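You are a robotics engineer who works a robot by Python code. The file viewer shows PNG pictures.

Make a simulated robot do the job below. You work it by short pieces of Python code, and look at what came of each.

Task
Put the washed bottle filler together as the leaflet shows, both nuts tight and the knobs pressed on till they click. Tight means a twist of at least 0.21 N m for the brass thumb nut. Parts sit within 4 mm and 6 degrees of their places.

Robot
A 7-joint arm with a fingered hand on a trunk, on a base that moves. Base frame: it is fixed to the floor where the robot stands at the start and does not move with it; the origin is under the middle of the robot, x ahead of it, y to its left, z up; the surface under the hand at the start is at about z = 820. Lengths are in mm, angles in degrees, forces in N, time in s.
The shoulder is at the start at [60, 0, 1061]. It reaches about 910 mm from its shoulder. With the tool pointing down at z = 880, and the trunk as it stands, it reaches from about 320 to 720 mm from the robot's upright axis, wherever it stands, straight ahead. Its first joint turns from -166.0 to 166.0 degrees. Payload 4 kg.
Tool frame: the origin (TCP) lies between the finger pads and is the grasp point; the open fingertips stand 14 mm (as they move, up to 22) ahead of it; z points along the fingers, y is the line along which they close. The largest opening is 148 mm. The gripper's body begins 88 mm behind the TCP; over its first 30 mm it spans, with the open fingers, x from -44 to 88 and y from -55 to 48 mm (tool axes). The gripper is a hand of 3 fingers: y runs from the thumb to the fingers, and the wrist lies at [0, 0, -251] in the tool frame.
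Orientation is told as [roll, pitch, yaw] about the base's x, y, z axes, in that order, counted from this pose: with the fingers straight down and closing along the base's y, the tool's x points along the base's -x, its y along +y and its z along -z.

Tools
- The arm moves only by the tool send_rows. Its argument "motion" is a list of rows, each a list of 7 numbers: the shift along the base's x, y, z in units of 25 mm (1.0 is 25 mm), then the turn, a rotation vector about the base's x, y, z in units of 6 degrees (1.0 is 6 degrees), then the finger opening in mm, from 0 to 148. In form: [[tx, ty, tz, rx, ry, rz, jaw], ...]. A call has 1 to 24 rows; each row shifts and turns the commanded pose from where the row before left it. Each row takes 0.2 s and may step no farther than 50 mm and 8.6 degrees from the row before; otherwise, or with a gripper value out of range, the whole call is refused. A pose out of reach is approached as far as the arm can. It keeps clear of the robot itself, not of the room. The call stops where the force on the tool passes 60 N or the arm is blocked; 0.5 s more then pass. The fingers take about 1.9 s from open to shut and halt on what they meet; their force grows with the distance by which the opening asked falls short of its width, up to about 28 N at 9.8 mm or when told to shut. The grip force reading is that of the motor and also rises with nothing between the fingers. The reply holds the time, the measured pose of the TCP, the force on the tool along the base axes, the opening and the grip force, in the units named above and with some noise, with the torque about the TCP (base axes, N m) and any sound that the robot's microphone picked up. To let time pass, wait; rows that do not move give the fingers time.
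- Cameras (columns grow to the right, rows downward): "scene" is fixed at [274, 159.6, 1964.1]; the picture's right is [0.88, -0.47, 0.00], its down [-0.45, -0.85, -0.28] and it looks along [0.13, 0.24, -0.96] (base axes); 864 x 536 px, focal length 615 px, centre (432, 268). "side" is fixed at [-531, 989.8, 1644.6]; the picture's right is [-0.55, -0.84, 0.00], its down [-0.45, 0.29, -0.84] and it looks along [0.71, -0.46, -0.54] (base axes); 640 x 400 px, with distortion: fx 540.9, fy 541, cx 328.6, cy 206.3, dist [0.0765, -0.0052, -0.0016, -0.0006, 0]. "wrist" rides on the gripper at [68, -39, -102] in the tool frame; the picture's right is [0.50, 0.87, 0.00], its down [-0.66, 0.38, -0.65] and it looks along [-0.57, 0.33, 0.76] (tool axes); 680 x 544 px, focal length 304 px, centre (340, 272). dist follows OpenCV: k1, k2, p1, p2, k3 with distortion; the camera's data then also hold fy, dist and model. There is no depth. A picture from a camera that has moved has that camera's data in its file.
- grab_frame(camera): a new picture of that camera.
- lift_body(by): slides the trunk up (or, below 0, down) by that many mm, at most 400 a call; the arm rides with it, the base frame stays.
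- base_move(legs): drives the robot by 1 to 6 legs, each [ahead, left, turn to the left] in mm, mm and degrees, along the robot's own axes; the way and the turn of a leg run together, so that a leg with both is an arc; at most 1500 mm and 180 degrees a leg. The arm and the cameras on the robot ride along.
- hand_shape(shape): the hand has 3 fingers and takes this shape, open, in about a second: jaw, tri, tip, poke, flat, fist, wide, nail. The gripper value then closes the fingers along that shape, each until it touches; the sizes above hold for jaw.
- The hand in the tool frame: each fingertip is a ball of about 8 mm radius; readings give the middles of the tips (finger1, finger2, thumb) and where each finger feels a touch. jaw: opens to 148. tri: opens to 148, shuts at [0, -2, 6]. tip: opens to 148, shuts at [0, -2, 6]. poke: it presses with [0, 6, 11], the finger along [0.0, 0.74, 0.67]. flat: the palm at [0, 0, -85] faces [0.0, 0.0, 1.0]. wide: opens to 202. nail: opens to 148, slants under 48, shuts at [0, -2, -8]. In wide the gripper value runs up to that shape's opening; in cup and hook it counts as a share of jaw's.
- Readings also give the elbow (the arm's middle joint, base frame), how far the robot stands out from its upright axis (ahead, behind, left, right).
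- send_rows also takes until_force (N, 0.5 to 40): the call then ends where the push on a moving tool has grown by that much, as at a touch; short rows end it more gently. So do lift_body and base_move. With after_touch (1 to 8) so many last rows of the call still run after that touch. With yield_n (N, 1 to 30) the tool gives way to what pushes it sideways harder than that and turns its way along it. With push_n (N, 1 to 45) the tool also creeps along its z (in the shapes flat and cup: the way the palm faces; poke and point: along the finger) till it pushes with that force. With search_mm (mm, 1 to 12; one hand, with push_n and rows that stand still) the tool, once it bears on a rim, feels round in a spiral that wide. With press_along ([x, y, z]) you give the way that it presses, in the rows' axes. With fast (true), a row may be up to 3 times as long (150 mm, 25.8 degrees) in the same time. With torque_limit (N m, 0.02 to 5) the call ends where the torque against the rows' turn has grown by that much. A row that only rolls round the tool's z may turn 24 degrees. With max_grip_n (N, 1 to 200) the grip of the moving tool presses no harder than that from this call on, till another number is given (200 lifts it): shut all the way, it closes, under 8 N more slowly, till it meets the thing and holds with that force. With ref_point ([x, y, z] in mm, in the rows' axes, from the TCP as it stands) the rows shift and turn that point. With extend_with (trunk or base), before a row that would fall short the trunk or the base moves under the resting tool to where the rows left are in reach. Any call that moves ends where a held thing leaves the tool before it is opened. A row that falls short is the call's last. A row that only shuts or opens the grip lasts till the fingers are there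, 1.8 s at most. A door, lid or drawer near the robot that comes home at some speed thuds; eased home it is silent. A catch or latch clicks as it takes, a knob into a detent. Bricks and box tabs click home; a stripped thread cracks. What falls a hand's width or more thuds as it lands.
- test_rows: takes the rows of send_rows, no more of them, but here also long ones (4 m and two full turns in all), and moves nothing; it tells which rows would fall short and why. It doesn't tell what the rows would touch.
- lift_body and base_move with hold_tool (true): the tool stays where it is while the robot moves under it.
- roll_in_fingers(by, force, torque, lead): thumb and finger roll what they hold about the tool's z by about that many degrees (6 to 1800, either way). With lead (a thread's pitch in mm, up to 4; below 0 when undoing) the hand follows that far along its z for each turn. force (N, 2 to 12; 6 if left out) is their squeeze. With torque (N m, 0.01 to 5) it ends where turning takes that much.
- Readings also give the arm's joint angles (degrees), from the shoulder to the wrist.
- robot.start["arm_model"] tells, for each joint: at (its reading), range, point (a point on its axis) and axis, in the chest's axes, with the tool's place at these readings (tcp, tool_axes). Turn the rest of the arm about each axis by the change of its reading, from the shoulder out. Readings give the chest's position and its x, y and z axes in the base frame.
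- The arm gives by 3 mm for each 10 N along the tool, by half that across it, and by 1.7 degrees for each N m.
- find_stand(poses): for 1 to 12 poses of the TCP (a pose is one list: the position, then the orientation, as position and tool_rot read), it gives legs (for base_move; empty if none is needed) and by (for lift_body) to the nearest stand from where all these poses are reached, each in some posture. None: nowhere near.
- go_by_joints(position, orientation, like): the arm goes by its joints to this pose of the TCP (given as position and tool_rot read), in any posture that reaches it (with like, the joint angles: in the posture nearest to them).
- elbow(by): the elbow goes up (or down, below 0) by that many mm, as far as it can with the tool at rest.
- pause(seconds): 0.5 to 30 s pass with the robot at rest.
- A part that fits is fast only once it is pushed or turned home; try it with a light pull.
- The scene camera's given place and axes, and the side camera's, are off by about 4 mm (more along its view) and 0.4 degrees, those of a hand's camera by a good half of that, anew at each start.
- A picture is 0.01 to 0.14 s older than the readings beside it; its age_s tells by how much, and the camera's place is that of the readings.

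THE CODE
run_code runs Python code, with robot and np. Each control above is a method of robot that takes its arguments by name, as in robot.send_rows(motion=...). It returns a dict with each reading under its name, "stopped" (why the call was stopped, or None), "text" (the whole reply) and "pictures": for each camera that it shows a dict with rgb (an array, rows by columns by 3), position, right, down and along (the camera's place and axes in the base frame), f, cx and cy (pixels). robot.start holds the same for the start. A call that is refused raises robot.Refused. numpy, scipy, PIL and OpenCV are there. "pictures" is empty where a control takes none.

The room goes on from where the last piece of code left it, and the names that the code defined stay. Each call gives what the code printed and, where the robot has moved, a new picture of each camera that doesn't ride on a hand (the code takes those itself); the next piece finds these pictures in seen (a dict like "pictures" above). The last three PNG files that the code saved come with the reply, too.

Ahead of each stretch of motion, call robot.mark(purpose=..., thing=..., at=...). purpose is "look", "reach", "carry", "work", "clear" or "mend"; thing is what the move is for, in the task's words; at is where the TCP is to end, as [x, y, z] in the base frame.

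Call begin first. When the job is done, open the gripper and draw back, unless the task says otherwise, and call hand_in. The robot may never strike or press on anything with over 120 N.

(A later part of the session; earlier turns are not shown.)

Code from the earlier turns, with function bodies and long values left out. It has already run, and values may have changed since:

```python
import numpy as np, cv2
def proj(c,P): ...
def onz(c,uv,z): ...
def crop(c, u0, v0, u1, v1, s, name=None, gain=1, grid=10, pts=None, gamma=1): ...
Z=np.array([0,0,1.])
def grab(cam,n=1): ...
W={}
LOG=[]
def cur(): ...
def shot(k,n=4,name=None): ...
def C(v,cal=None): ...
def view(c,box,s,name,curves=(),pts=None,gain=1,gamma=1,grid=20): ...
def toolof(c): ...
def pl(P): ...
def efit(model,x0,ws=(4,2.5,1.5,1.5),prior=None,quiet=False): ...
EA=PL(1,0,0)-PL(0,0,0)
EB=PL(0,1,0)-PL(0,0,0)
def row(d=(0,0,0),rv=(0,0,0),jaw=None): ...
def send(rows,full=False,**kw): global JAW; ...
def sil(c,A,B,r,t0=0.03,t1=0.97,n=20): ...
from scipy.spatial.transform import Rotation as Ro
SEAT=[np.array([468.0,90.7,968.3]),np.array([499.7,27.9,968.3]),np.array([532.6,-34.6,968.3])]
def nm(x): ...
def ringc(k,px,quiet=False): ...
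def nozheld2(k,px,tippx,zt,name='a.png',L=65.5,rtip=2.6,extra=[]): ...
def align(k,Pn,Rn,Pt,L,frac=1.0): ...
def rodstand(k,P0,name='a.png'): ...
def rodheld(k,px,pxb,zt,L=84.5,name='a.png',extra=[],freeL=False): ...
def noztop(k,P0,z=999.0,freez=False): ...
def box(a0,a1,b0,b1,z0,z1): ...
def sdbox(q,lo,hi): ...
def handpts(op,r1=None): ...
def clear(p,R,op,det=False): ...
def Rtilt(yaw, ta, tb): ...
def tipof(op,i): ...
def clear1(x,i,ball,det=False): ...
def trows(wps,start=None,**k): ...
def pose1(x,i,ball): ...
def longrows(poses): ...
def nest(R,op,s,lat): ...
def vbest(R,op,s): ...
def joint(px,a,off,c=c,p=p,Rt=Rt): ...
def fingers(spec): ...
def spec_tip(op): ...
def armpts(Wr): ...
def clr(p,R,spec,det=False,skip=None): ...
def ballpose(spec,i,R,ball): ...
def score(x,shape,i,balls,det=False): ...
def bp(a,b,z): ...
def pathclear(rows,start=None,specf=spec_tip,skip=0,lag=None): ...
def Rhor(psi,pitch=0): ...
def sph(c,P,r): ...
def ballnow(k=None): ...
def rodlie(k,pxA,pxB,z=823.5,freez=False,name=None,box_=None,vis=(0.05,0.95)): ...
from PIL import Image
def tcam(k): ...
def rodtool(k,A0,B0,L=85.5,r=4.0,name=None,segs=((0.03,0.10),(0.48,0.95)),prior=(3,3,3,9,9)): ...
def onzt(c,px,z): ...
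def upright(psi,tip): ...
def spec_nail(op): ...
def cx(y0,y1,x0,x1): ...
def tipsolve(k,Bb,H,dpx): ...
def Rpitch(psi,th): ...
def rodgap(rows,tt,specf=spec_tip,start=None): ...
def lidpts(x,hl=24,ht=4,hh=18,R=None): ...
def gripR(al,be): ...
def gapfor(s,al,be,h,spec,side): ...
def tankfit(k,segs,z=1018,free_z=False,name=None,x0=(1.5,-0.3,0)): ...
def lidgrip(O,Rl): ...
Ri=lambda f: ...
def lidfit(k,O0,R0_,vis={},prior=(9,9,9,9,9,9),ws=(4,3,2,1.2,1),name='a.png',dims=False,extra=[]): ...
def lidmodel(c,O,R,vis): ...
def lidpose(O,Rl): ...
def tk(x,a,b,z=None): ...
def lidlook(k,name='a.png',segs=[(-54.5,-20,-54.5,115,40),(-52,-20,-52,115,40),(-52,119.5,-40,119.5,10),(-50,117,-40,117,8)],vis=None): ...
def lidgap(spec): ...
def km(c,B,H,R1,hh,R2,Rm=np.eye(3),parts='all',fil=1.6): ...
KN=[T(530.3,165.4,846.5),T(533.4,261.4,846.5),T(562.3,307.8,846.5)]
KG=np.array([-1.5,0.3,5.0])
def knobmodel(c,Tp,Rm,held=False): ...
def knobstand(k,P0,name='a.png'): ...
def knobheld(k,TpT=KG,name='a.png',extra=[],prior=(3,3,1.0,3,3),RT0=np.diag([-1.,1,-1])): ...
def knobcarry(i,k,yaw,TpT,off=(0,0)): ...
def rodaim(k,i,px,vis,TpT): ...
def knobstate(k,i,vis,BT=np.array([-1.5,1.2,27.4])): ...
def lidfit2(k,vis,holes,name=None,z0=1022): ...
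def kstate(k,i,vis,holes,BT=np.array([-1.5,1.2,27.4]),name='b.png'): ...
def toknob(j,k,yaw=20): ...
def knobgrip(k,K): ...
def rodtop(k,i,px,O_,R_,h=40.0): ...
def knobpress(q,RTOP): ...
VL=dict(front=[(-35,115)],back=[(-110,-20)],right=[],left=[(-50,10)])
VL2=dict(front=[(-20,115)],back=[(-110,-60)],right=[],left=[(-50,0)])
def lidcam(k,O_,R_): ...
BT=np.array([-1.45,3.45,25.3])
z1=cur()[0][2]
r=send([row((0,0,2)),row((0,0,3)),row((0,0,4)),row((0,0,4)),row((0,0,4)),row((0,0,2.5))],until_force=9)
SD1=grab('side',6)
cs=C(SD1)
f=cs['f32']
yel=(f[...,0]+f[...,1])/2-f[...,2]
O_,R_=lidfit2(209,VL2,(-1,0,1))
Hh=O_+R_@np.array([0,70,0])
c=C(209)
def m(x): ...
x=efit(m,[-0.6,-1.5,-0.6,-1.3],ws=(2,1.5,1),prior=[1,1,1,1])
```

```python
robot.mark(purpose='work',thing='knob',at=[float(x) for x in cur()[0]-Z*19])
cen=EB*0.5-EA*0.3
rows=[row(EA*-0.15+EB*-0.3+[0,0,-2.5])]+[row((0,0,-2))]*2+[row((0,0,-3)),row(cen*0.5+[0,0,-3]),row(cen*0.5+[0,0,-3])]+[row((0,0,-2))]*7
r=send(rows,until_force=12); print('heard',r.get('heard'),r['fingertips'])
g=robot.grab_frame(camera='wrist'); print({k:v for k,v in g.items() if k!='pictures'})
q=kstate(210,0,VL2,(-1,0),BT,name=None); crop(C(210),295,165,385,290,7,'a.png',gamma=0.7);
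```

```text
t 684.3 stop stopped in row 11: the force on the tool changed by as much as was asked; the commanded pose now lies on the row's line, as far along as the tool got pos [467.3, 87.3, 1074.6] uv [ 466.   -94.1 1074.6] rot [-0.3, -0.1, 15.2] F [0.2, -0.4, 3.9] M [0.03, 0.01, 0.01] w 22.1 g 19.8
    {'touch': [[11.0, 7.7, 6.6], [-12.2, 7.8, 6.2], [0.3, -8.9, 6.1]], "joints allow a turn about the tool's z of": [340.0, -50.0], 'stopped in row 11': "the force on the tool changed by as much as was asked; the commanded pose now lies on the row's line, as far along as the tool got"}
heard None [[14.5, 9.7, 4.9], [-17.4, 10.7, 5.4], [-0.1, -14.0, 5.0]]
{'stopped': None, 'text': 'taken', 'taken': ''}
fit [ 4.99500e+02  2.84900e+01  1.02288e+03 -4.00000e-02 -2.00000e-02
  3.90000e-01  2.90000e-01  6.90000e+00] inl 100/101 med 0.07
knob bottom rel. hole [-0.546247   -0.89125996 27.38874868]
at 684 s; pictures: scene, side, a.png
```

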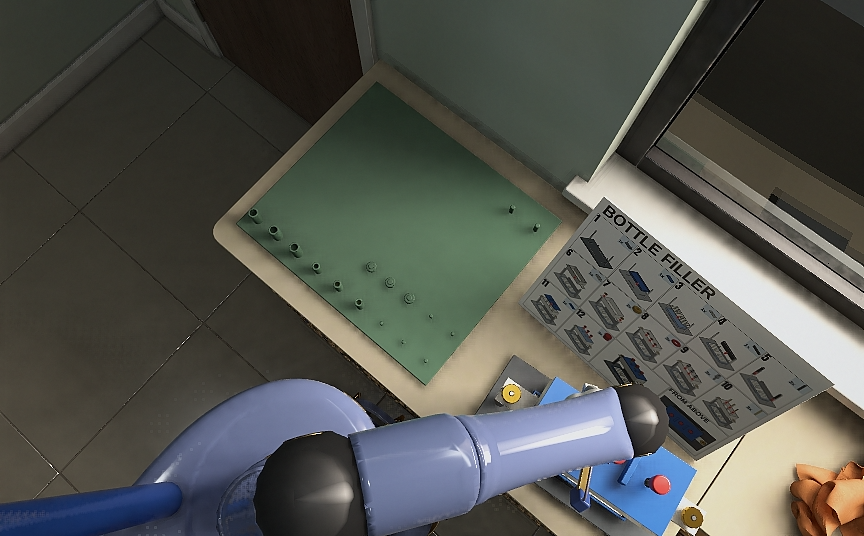

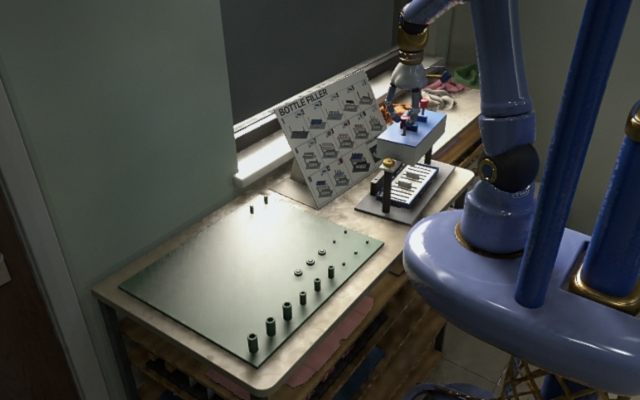

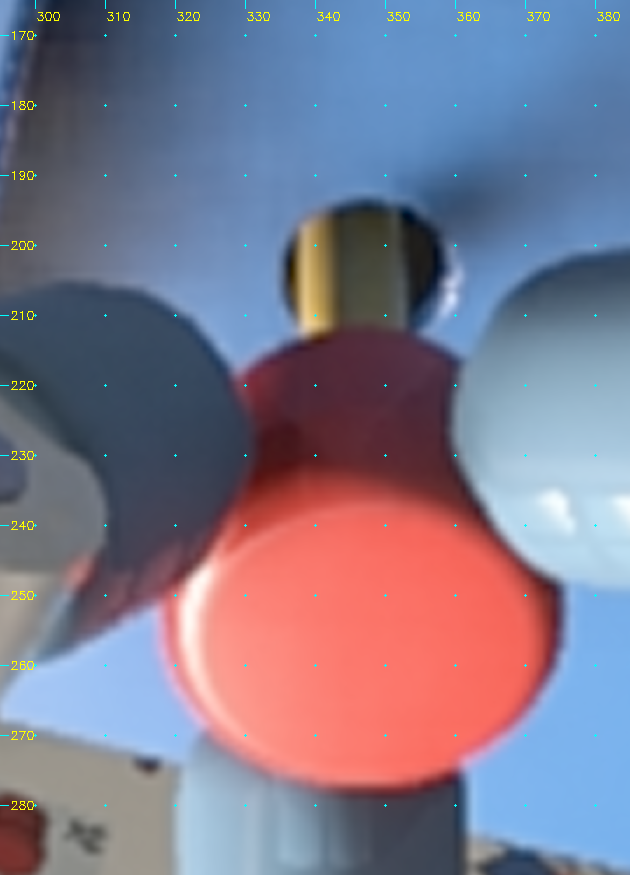

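```python
r=send([row()]*6,push_n=32,full=True)
q=kstate(211,0,VL2,(-1,0),BT,name=None); crop(C(211),295,165,385,290,7,'a.png',gamma=0.7);
```

```text
t: 686.0
position: [469.0, 84.7, 1055.9]
tool_rot: [-0.3, -0.1, 15.1]
ft_force: [1.9, -6.2, 3.7]
mean force: [0.84, -2.01, 11.55]
torque: [0.01, -0.01, -0.04]
grip_width: 12.2
grasp_force: 6.7
shape: tip
fingertips: [[6.2, 0.1, 0.3], [-6.5, 0.2, 1.2], [-0.4, -2.1, 0.6]]
joint angles: [26.5, 17.6, -10.6, 106.5, 3.5, 56.0, -121.8]
elbow: [189.4, 168.4, 1454.2]
joints allow a turn about the tool's z of: [340.0, -60.0]
trunk travel left (down, up): [-581.0, 9.0]
robot x, y, heading: [1.7, 164.6, 21.6]
stands out: [461.0, 334.0, 340.0, 327.0]
chest position: [1.3, 163.7, 1145.5]
chest axes: [[0.9282, 0.372, 0.0001], [-0.372, 0.9282, 0.0006], [0.0002, -0.0006, 1.0]]
fit [ 4.99220e+02  2.94500e+01  1.02213e+03  1.50000e-01 -1.00000e-01
  2.50000e-01  2.60000e-01  6.91000e+00] inl 98/101 med 0.07
knob bottom rel. hole [-0.60025333 -3.53946637  8.66070553]
at 686 s; pictures: scene, side, a.png
```

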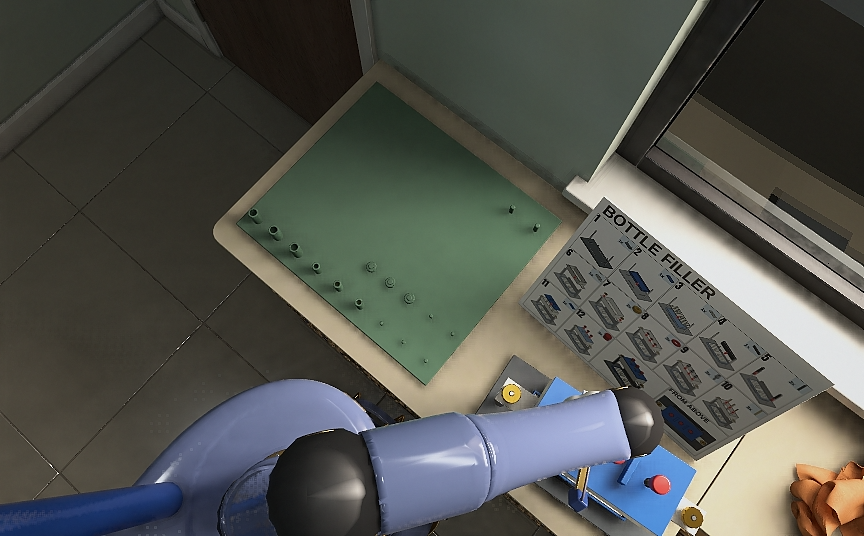

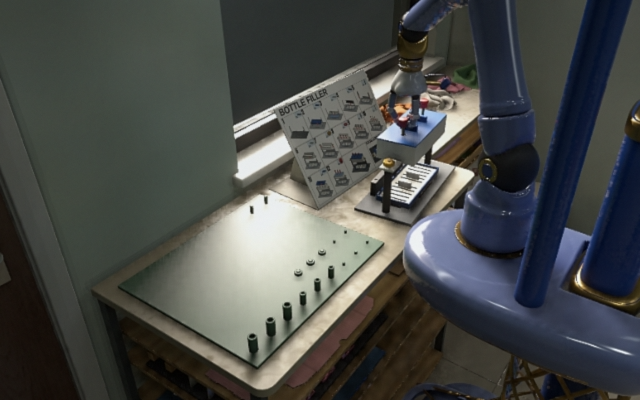

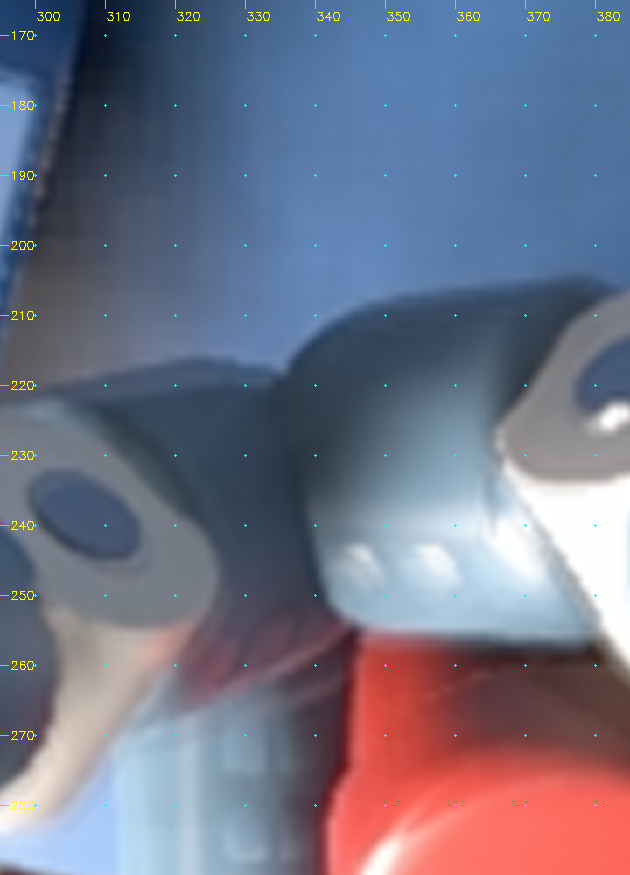

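```python
Image.fromarray(W[211]['rgb']).resize((1360,1088),Image.LANCZOS).save('w.png')
crop(C(211),280,180,440,350,7,'a.png',gamma=0.7,grid=20)
SD2=grab('side',6); crop(C(SD2),380,85,435,145,16,'b.png',gamma=0.6,grid=10);
```

```text
at 686 s; pictures: w.png, a.png, b.png
```

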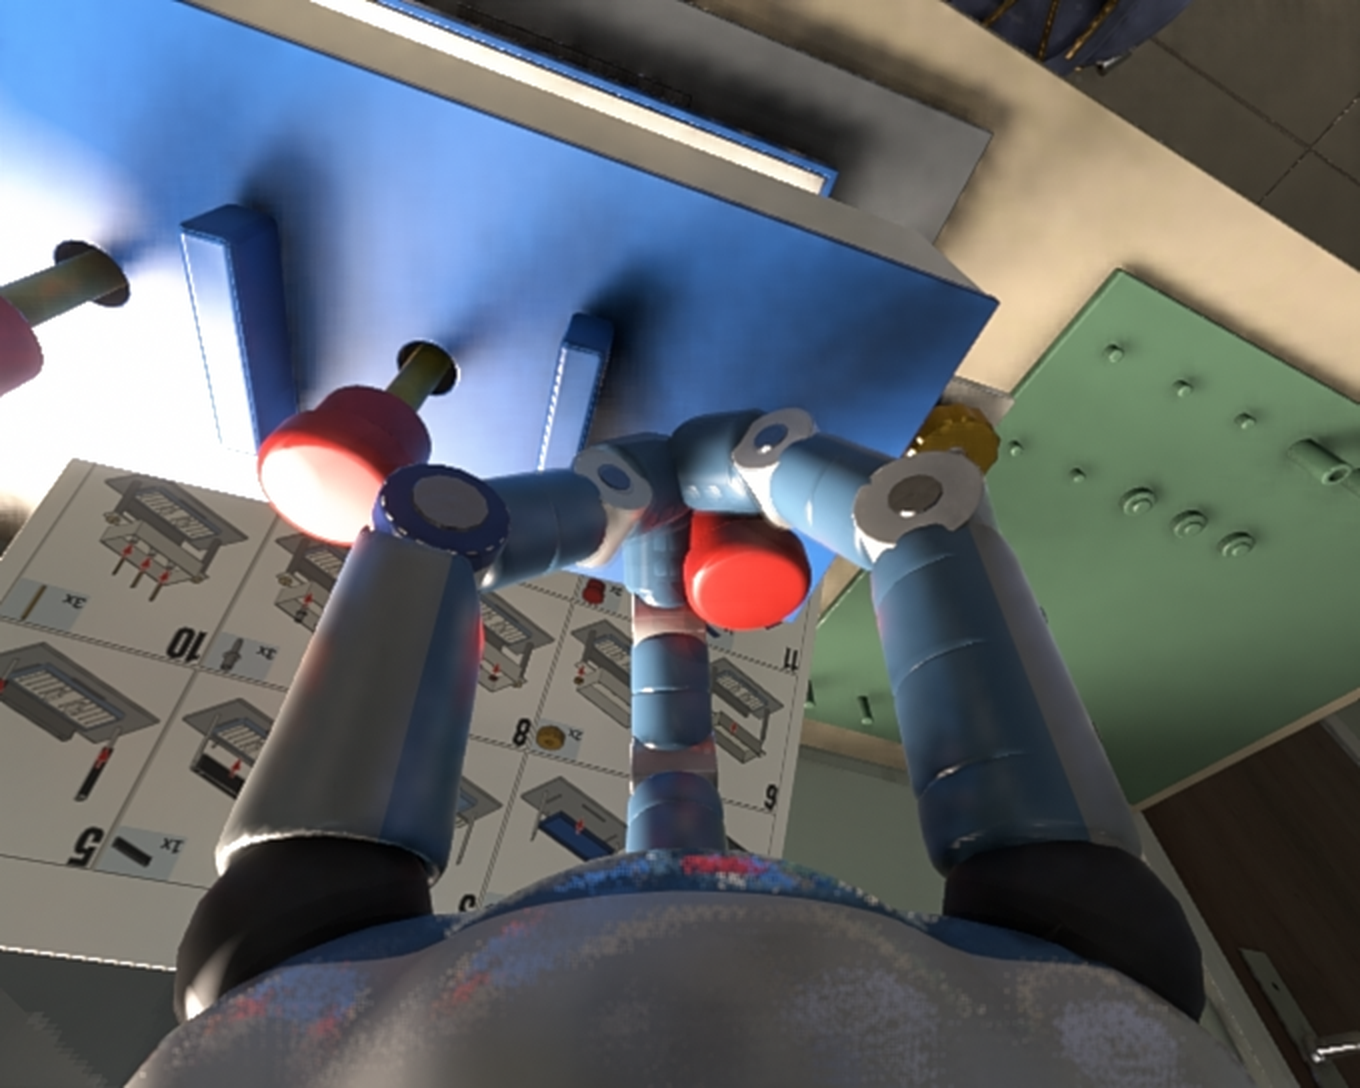

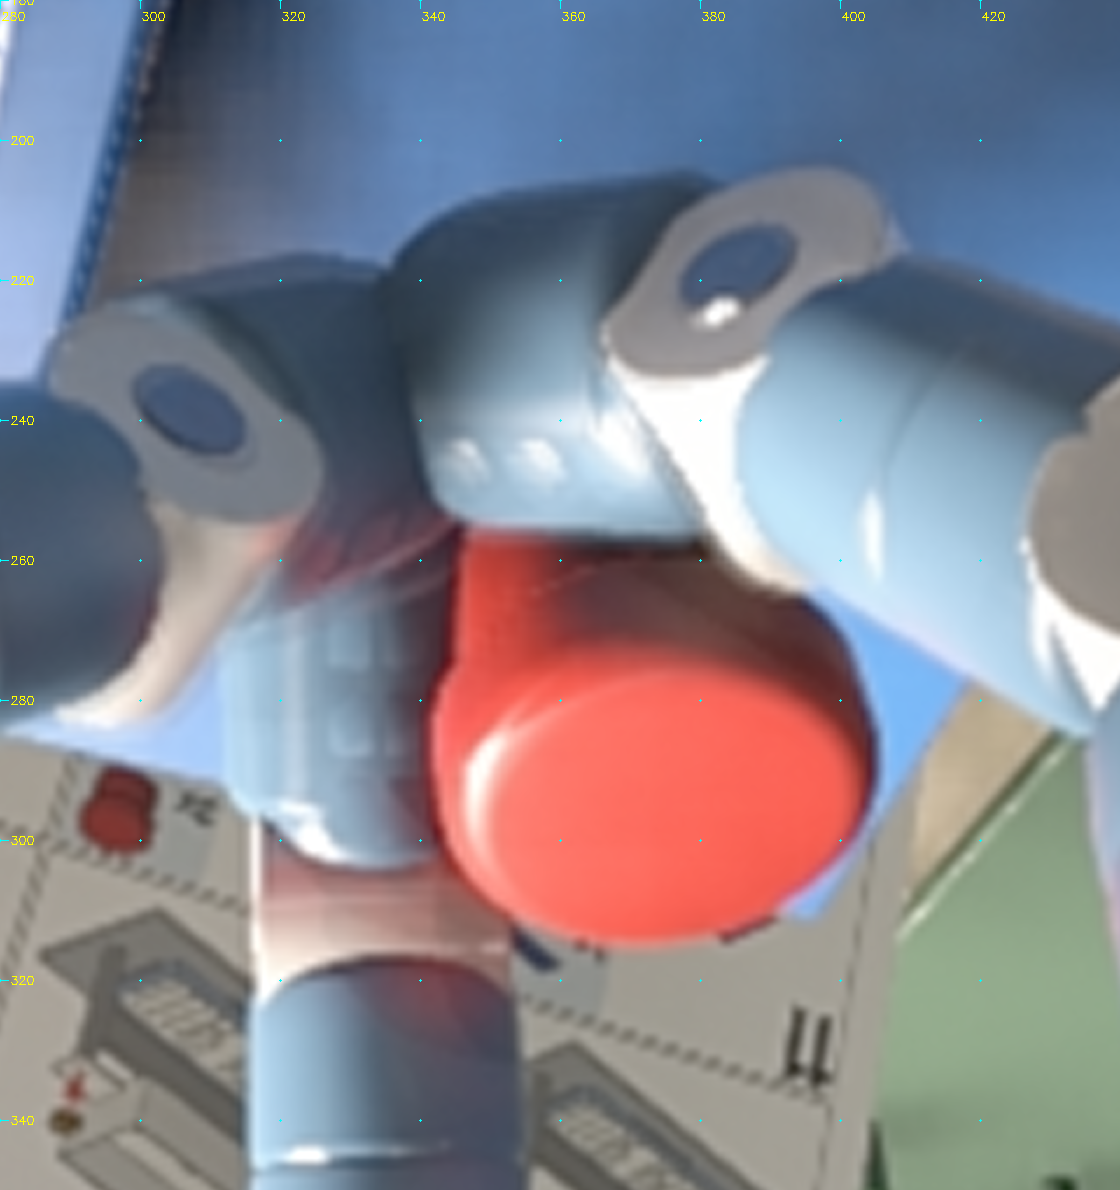

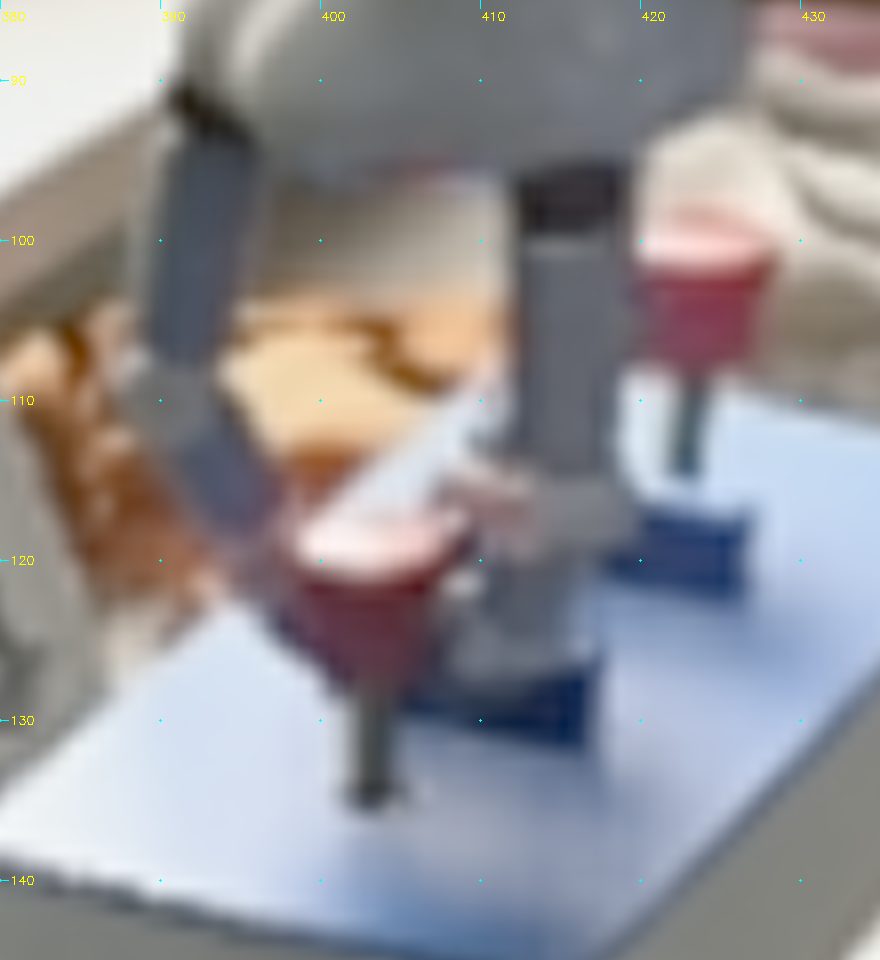

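```python
robot.mark(purpose='mend',thing='third knob',at=[float(x) for x in cur()[0]+EB*4])
r=send([row(EB*2,jaw=30),row(EB*2.5,jaw=46),row()]); print(r['fingertips'],r.get('touch'),r.get('heard'))
shot(212,name='w.png')
def endcrops(k,pxs):
    return [crop(C(k),int(x)-14,int(y)-13,int(x)+14,int(y)+13,11,None,gamma=0.8,grid=0) for x,y in pxs]
cols=[np.vstack(endcrops(k,px)) for k,px in ((138,((340,268),(341,180))),(144,((340,269),(339,180))),(149,((340,265),(341,180))),(174,((342,267),(339,180))),(175,((342,267),(339,180))))]
Image.fromarray(np.hstack(cols)).save('a.png')
```

```text
t 687.5 stop None pos [466.9, 90.9, 1054.5] uv [ 467.   -90.6 1054.5] rot [-0.3, -0.1, 15.2] F [-2.1, 2.6, 0.5] M [-0.03, 0.0, 0.04] w 44.8 g 0.1
    {'touch': [None, None, [-5.2, -33.7, 10.9]], "joints allow a turn about the tool's z of": [340.0, -60.0]}
[[27.0, 14.9, 6.0], [-26.4, 14.8, 5.8], [0.0, -28.0, 4.3]] [None, None, [-5.2, -33.7, 10.9]] None
at 688 s; pictures: scene, side, w.png, a.png
```

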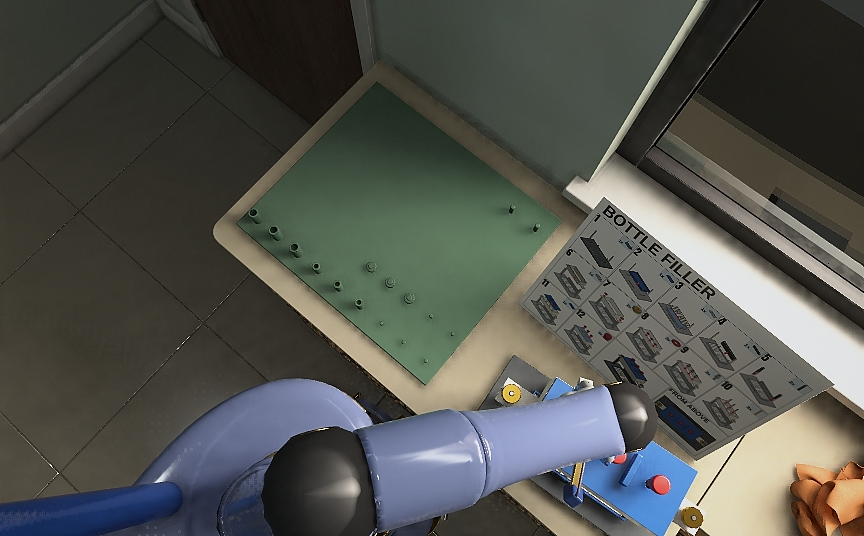

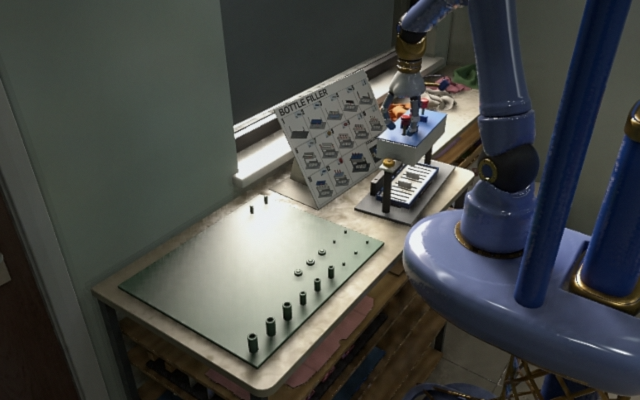

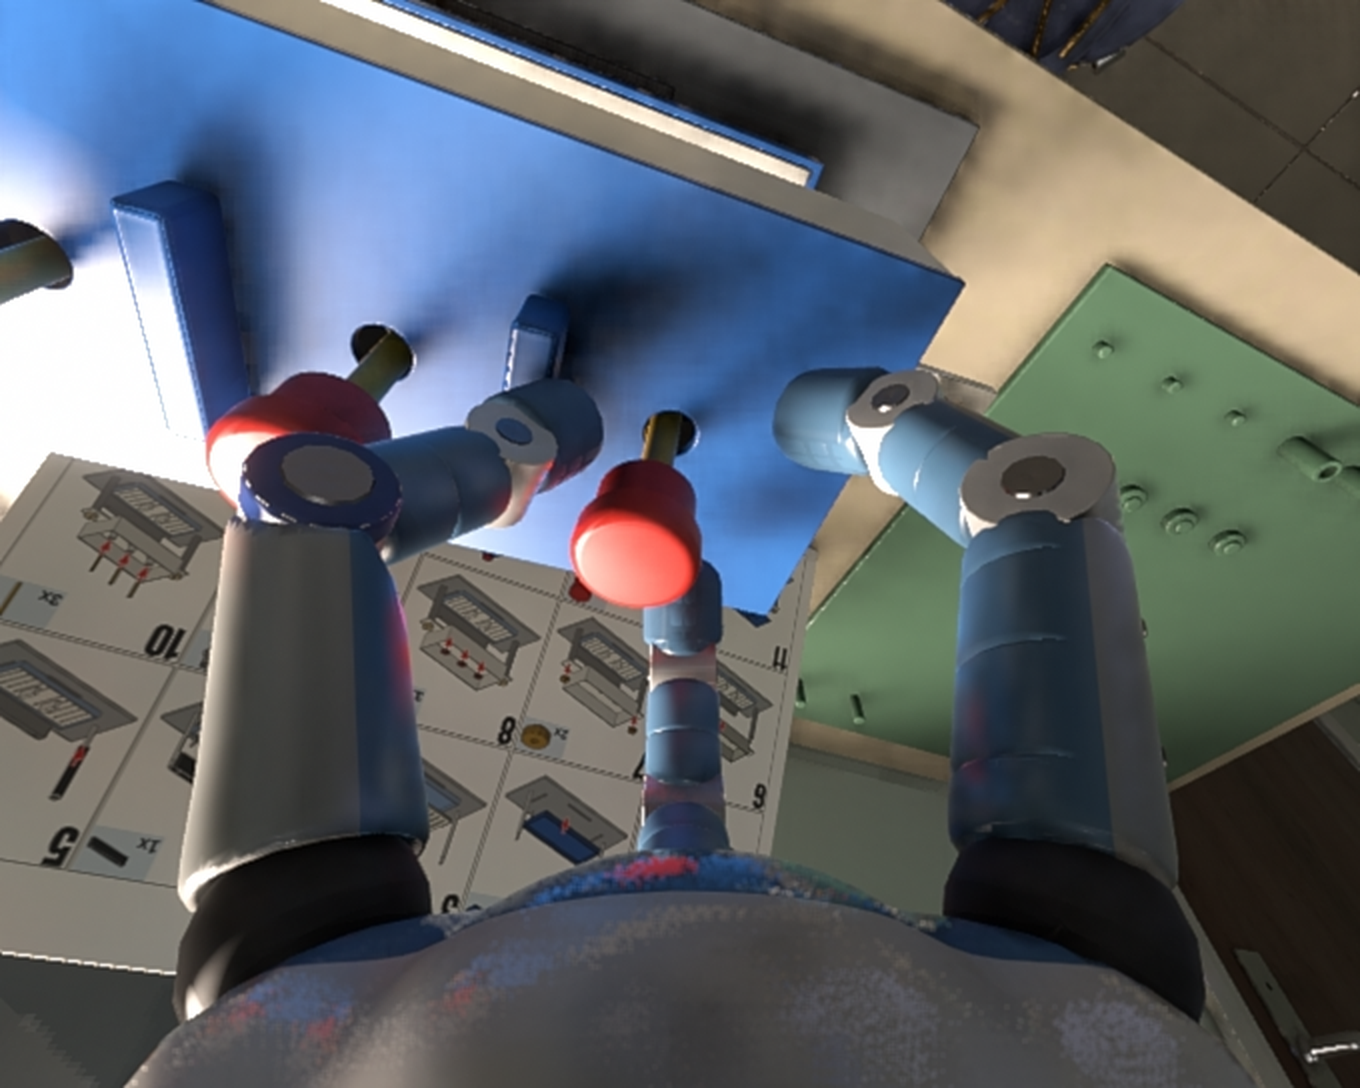

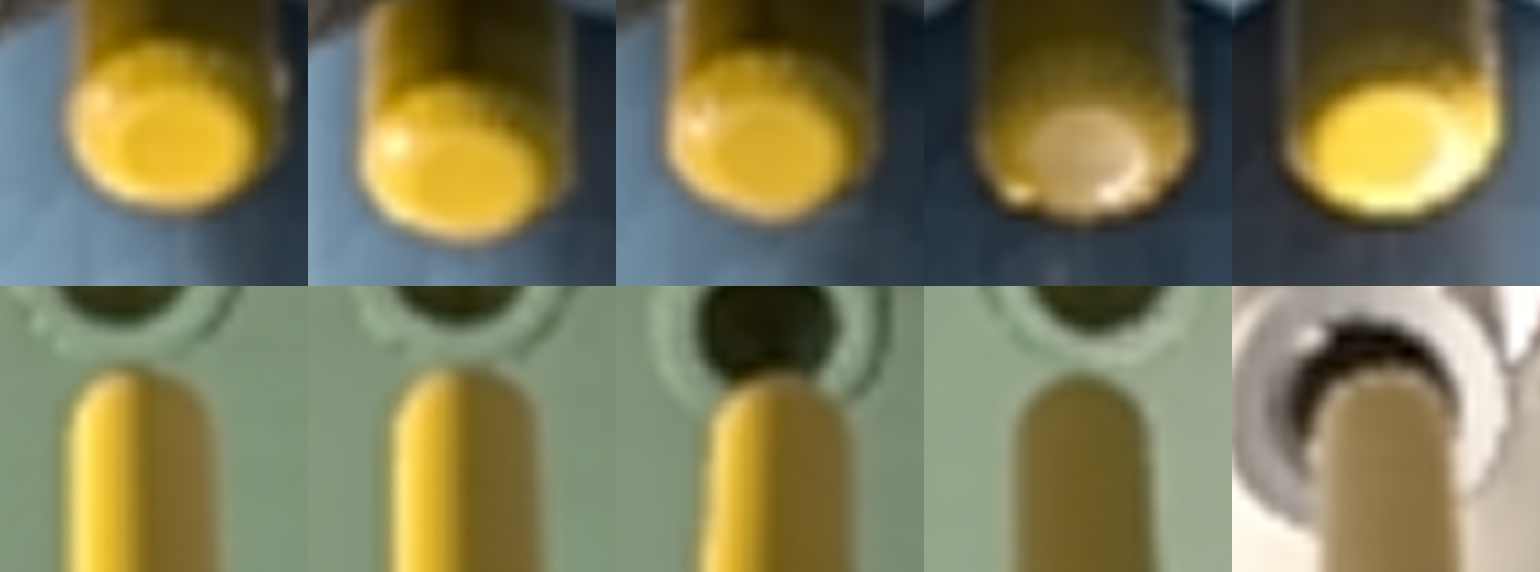

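```python
O_,R_=lidfit2(212,dict(front=[(-10,115)],back=[(-100,-75)],right=[],left=[(-50,-20)]),(0,1),name=None); Hh=O_+R_@np.array([0,70,0]); c=C(212); p,Rt=toolof(W[212])
P0=onz(c,(317.5,279),Hh[2]+48.5)
Rm=lambda x: Ro.from_rotvec(np.radians([x[3],x[4],0])).as_matrix()
m=lambda x: knobmodel(c,np.array(x[:3]),Rm(x))
x=efit(m,[*P0,0,0],ws=(5,3,2,1.2,1),prior=[9,9,2,5,5]); Pk=x[:3]; ak=Rm(x)[:,2]
print('knob top rel hole',R_.T@(Pk-Hh),'axis',R_.T@ak,'tool',Rt.T@(Pk-p),'TCP rel hole',R_.T@(p-Hh))
view(c,(270,190,380,320),8,'a.png',[q_[1][0] for q_ in m(x)],gamma=0.7);
```

```text
fit [ 5.01590e+02  2.82900e+01  1.01752e+03 -1.30000e-01  2.49000e+00
  1.73000e+00  2.18000e+00  5.90000e+00] inl 47/101 med 0.19
fit [ 471.86   83.97 1069.74    3.97    2.04] inl 60/70 med 0.12
knob top rel hole [-1.34772669 -5.93314023 51.04422981] axis [-0.04149576 -0.05954711  0.99736264] tool [ -5.87038542  -8.14044811 -15.25077673] TCP rel hole [-4.591784    2.97057576 35.43928043]
at 688 s; pictures: a.png
```

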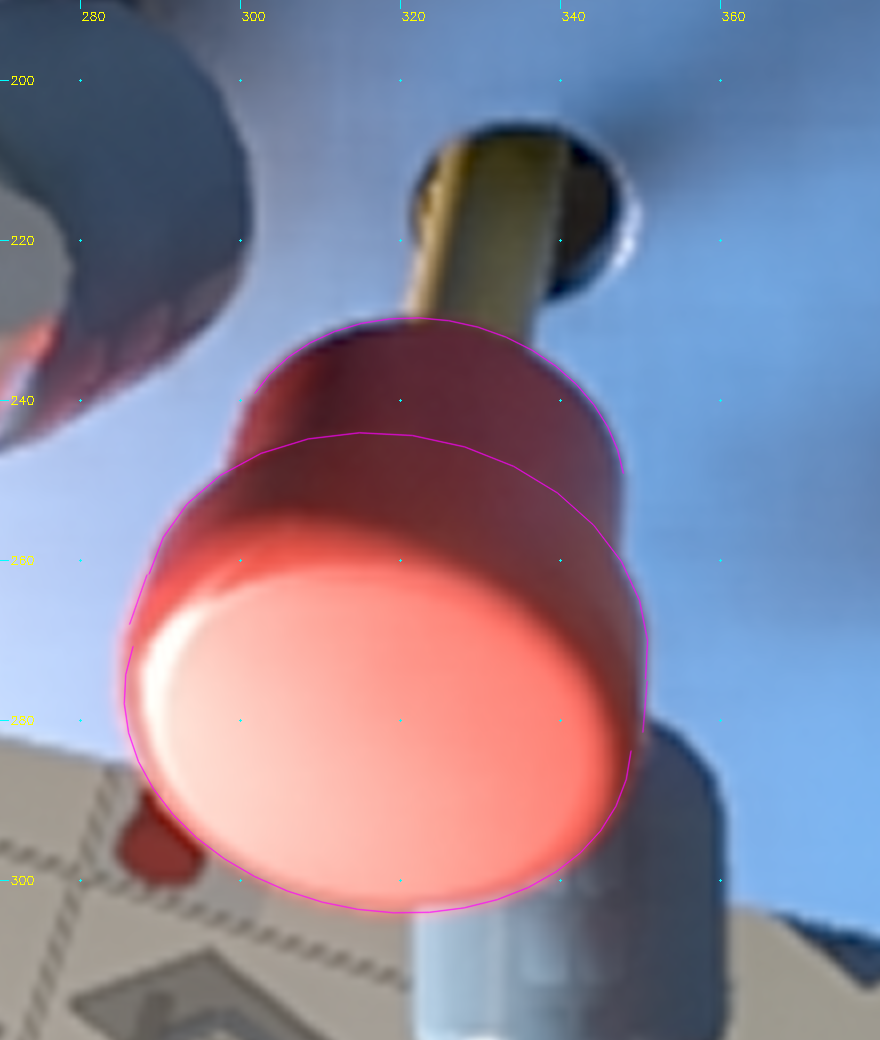

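```python
import inspect
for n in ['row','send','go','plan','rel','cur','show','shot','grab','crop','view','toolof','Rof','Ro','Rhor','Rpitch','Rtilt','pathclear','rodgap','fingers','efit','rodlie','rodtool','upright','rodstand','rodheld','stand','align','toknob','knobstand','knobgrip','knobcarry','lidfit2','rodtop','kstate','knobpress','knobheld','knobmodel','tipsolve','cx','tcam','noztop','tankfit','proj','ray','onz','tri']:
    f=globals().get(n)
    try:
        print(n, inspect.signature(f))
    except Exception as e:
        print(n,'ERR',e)
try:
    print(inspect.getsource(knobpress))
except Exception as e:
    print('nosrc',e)
print(cur())
```

```text
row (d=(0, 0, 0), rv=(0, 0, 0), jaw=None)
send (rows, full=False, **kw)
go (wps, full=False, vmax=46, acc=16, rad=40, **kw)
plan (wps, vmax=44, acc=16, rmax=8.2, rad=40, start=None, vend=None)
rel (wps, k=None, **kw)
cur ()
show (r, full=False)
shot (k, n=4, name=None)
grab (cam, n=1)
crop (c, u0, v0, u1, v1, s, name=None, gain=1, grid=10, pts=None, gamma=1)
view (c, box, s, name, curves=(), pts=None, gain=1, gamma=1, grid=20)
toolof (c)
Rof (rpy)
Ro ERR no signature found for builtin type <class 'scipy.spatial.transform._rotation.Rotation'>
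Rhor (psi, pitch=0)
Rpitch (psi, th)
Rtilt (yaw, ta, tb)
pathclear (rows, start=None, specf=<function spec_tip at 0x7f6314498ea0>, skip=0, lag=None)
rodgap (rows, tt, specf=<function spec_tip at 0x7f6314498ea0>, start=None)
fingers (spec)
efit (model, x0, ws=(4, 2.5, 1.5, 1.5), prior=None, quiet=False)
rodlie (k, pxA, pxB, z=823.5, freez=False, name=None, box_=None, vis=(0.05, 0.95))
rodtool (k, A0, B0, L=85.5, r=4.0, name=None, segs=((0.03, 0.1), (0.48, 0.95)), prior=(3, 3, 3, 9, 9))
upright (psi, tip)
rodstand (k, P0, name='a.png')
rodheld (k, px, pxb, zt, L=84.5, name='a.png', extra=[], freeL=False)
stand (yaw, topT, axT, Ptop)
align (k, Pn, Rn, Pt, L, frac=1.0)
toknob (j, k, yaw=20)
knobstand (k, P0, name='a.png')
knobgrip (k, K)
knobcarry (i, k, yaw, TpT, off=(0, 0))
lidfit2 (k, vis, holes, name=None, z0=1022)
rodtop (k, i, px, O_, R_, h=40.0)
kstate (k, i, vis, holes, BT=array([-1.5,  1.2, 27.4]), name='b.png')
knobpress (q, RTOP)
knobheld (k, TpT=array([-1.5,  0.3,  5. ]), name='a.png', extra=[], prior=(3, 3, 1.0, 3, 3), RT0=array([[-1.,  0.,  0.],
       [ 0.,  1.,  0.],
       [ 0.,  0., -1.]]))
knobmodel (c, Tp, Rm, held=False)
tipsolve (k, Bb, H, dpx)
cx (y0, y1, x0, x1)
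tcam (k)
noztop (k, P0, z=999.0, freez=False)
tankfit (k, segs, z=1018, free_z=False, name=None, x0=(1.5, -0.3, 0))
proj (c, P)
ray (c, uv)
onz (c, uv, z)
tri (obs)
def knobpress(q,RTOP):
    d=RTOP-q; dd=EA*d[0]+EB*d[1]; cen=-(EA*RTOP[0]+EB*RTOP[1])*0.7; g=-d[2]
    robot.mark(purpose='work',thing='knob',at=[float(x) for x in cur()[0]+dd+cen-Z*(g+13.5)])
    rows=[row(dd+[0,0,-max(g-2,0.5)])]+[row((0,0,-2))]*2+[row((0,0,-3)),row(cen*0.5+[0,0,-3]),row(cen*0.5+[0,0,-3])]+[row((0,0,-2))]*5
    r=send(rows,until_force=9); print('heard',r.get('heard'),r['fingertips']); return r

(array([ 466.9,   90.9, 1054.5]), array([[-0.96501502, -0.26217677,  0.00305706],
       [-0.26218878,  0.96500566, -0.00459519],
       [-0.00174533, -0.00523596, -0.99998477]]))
at 688 s; pictures: none, as the robot has not moved
```

```python
print(VL,VL2,KG,KN,SEAT)
shot(213,name='w.png')
cs=grab('side',4); sc=grab('scene',4)
P=np.array([468,91,1040.])
print(proj(cs,[P]),proj(sc,[P]))
u,v=proj(cs,[P])[0]
crop(cs,u-70,v-60,u+70,v+60,8,'a.png',grid=20)
u,v=proj(sc,[P])[0]
crop(sc,u-70,v-60,u+90,v+80,7,'b.png',grid=20);
```

```text
{'front': [(-35, 115)], 'back': [(-110, -20)], 'right': [], 'left': [(-50, 10)]} {'front': [(-20, 115)], 'back': [(-110, -60)], 'right': [], 'left': [(-50, 0)]} [-1.5  0.3  5. ] [array([429.72566753, 352.01008603, 846.5       ]), array([396.63770451, 442.18101651, 846.5       ]), array([406.05157197, 496.02847791, 846.5       ])] [array([468. ,  90.7, 968.3]), array([499.7,  27.9, 968.3]), array([531.9, -34.2, 968.3])]
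[[404.96907867 129.93430303]] [[571.57330054 422.54115134]]
at 688 s; pictures: w.png, a.png, b.png
```

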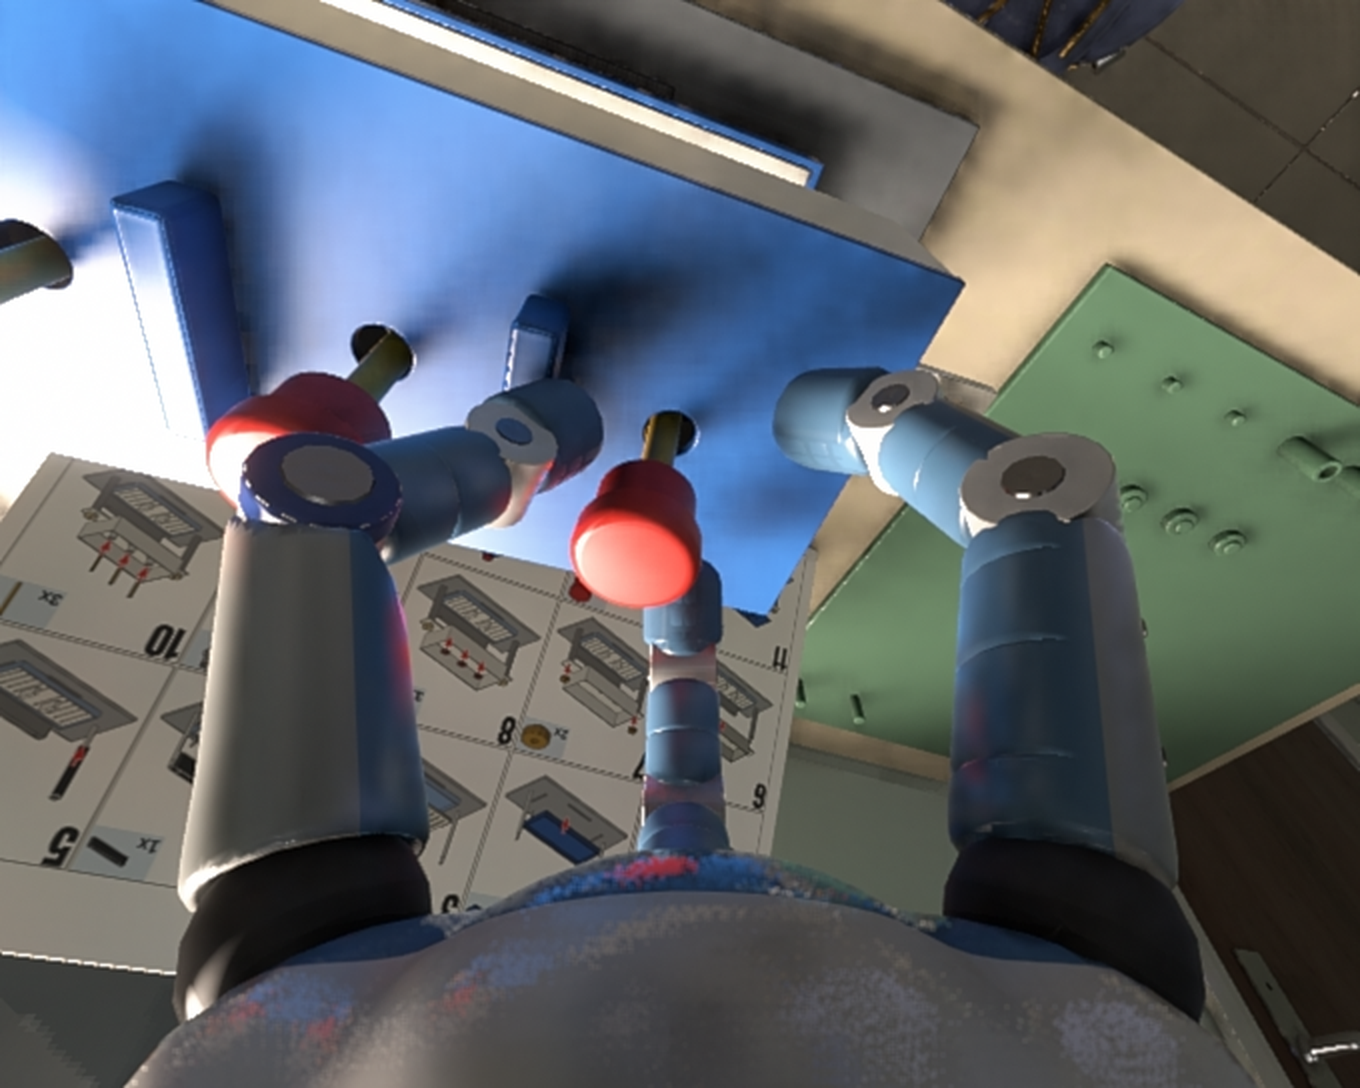

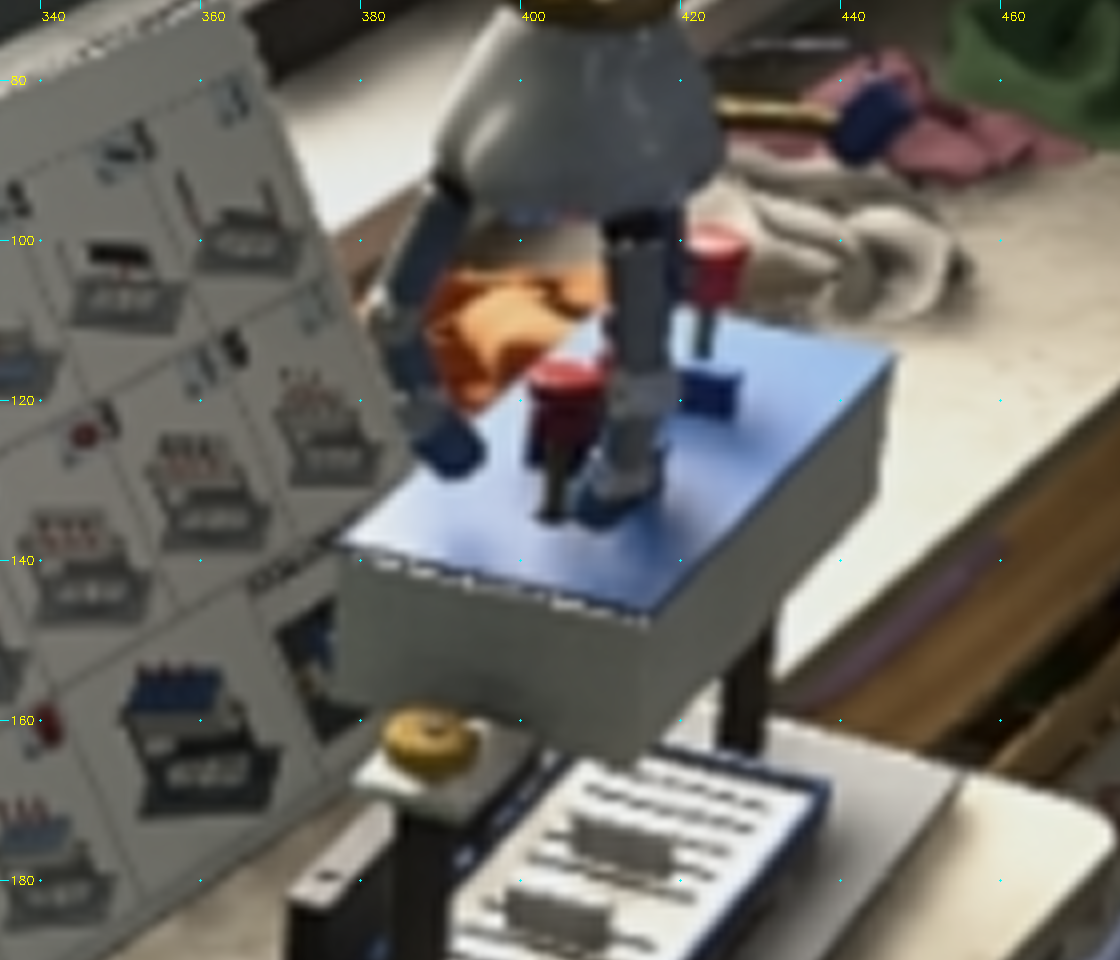

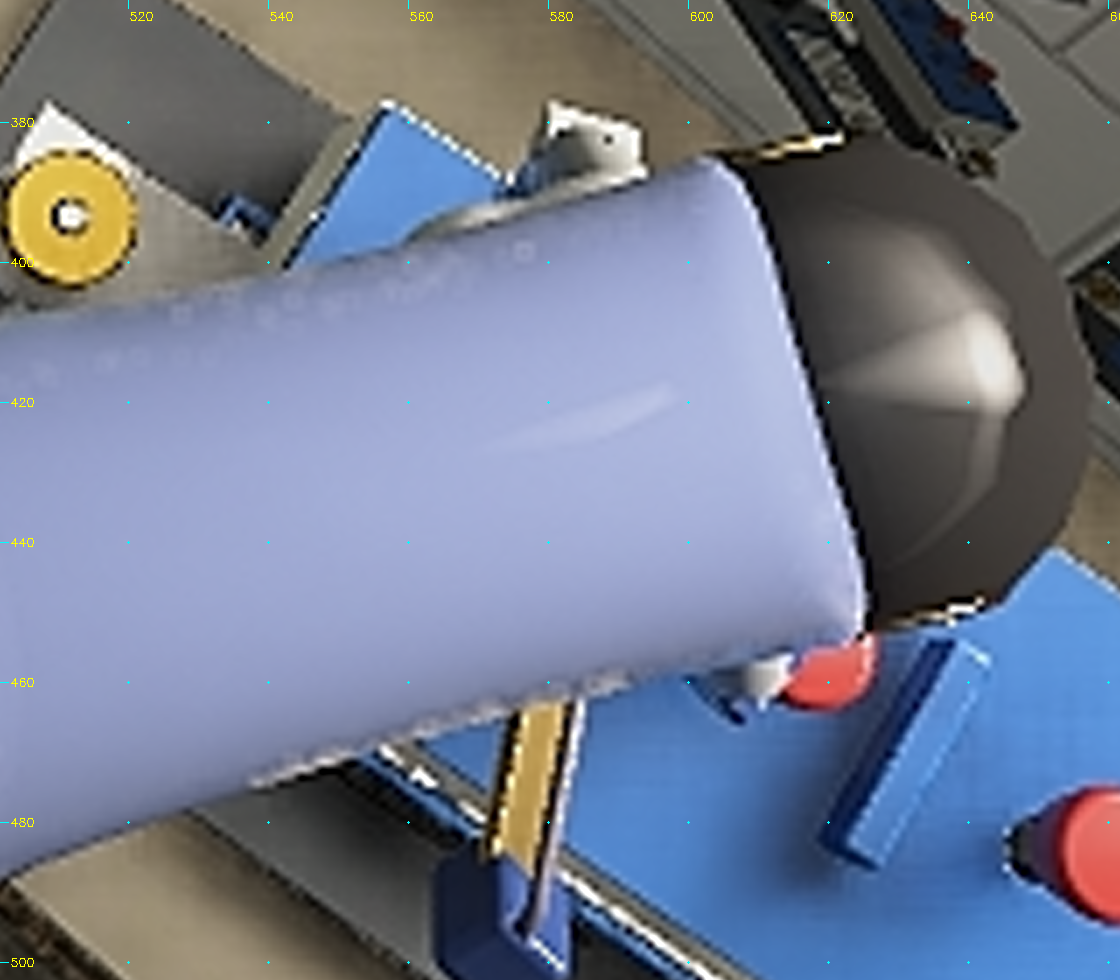

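```python
robot.mark(purpose='mend',thing='knob',at=[466.9,90.9,1075.3])
r=send([row((0,0,5)),row((0.6,-1,9)),row((-0.6,1,6.5))])
print(r['fingertips'])
shot(214,name='w.png')
c=C(214); p,Rt=toolof(W[214])
K=np.array([471.9,84.0,1069.7])
P,Rk=knobheld(214,TpT=Rt.T@(K-p),name='a.png',prior=(4,4,1.0,5,5))
print(P,p)
O_,R_=lidfit2(214,VL2,(-1,0,1),name='b.png'); print(O_,pl(O_),O_+R_@np.array([0,70,0]))
```

```text
t 688.6 stop None pos [465.7, 90.6, 1074.2] uv [ 465.7  -90.5 1074.2] rot [-0.3, -0.1, 15.2] F [0.3, -0.1, 0.5] M [-0.01, 0.0, 0.01] w 45.1 g 0.1
    {"joints allow a turn about the tool's z of": [340.0, -60.0]}
[[27.0, 14.9, 6.0], [-26.4, 14.8, 5.8], [-0.8, -31.5, 6.5]]
fit [ 472.14   85.41 1069.56    3.23   -1.85] inl 41/58 med 0.11
top(tool) [-6.33364145 -6.89315286  4.80852794] axis(tool) [-0.04595532  0.04575611  0.99789503] axis [-0.03237899 -0.04948934  0.99824967]
[ 472.14239644   85.41106774 1069.55895779] [ 464.20840801   90.41326959 1074.33204017]
fit [ 5.00230e+02  2.64500e+01  1.02233e+03 -1.10000e-01  1.00000e-01
  4.60000e-01  3.90000e-01  6.91000e+00] inl 121/126 med 0.08
[ 500.23178265   26.44547163 1022.32715473] [ 5.00000e-01 -2.42000e+00  1.02233e+03] [ 467.9520086    88.55836653 1022.2602617 ]
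at 689 s; pictures: scene, side, w.png, a.png, b.png
```

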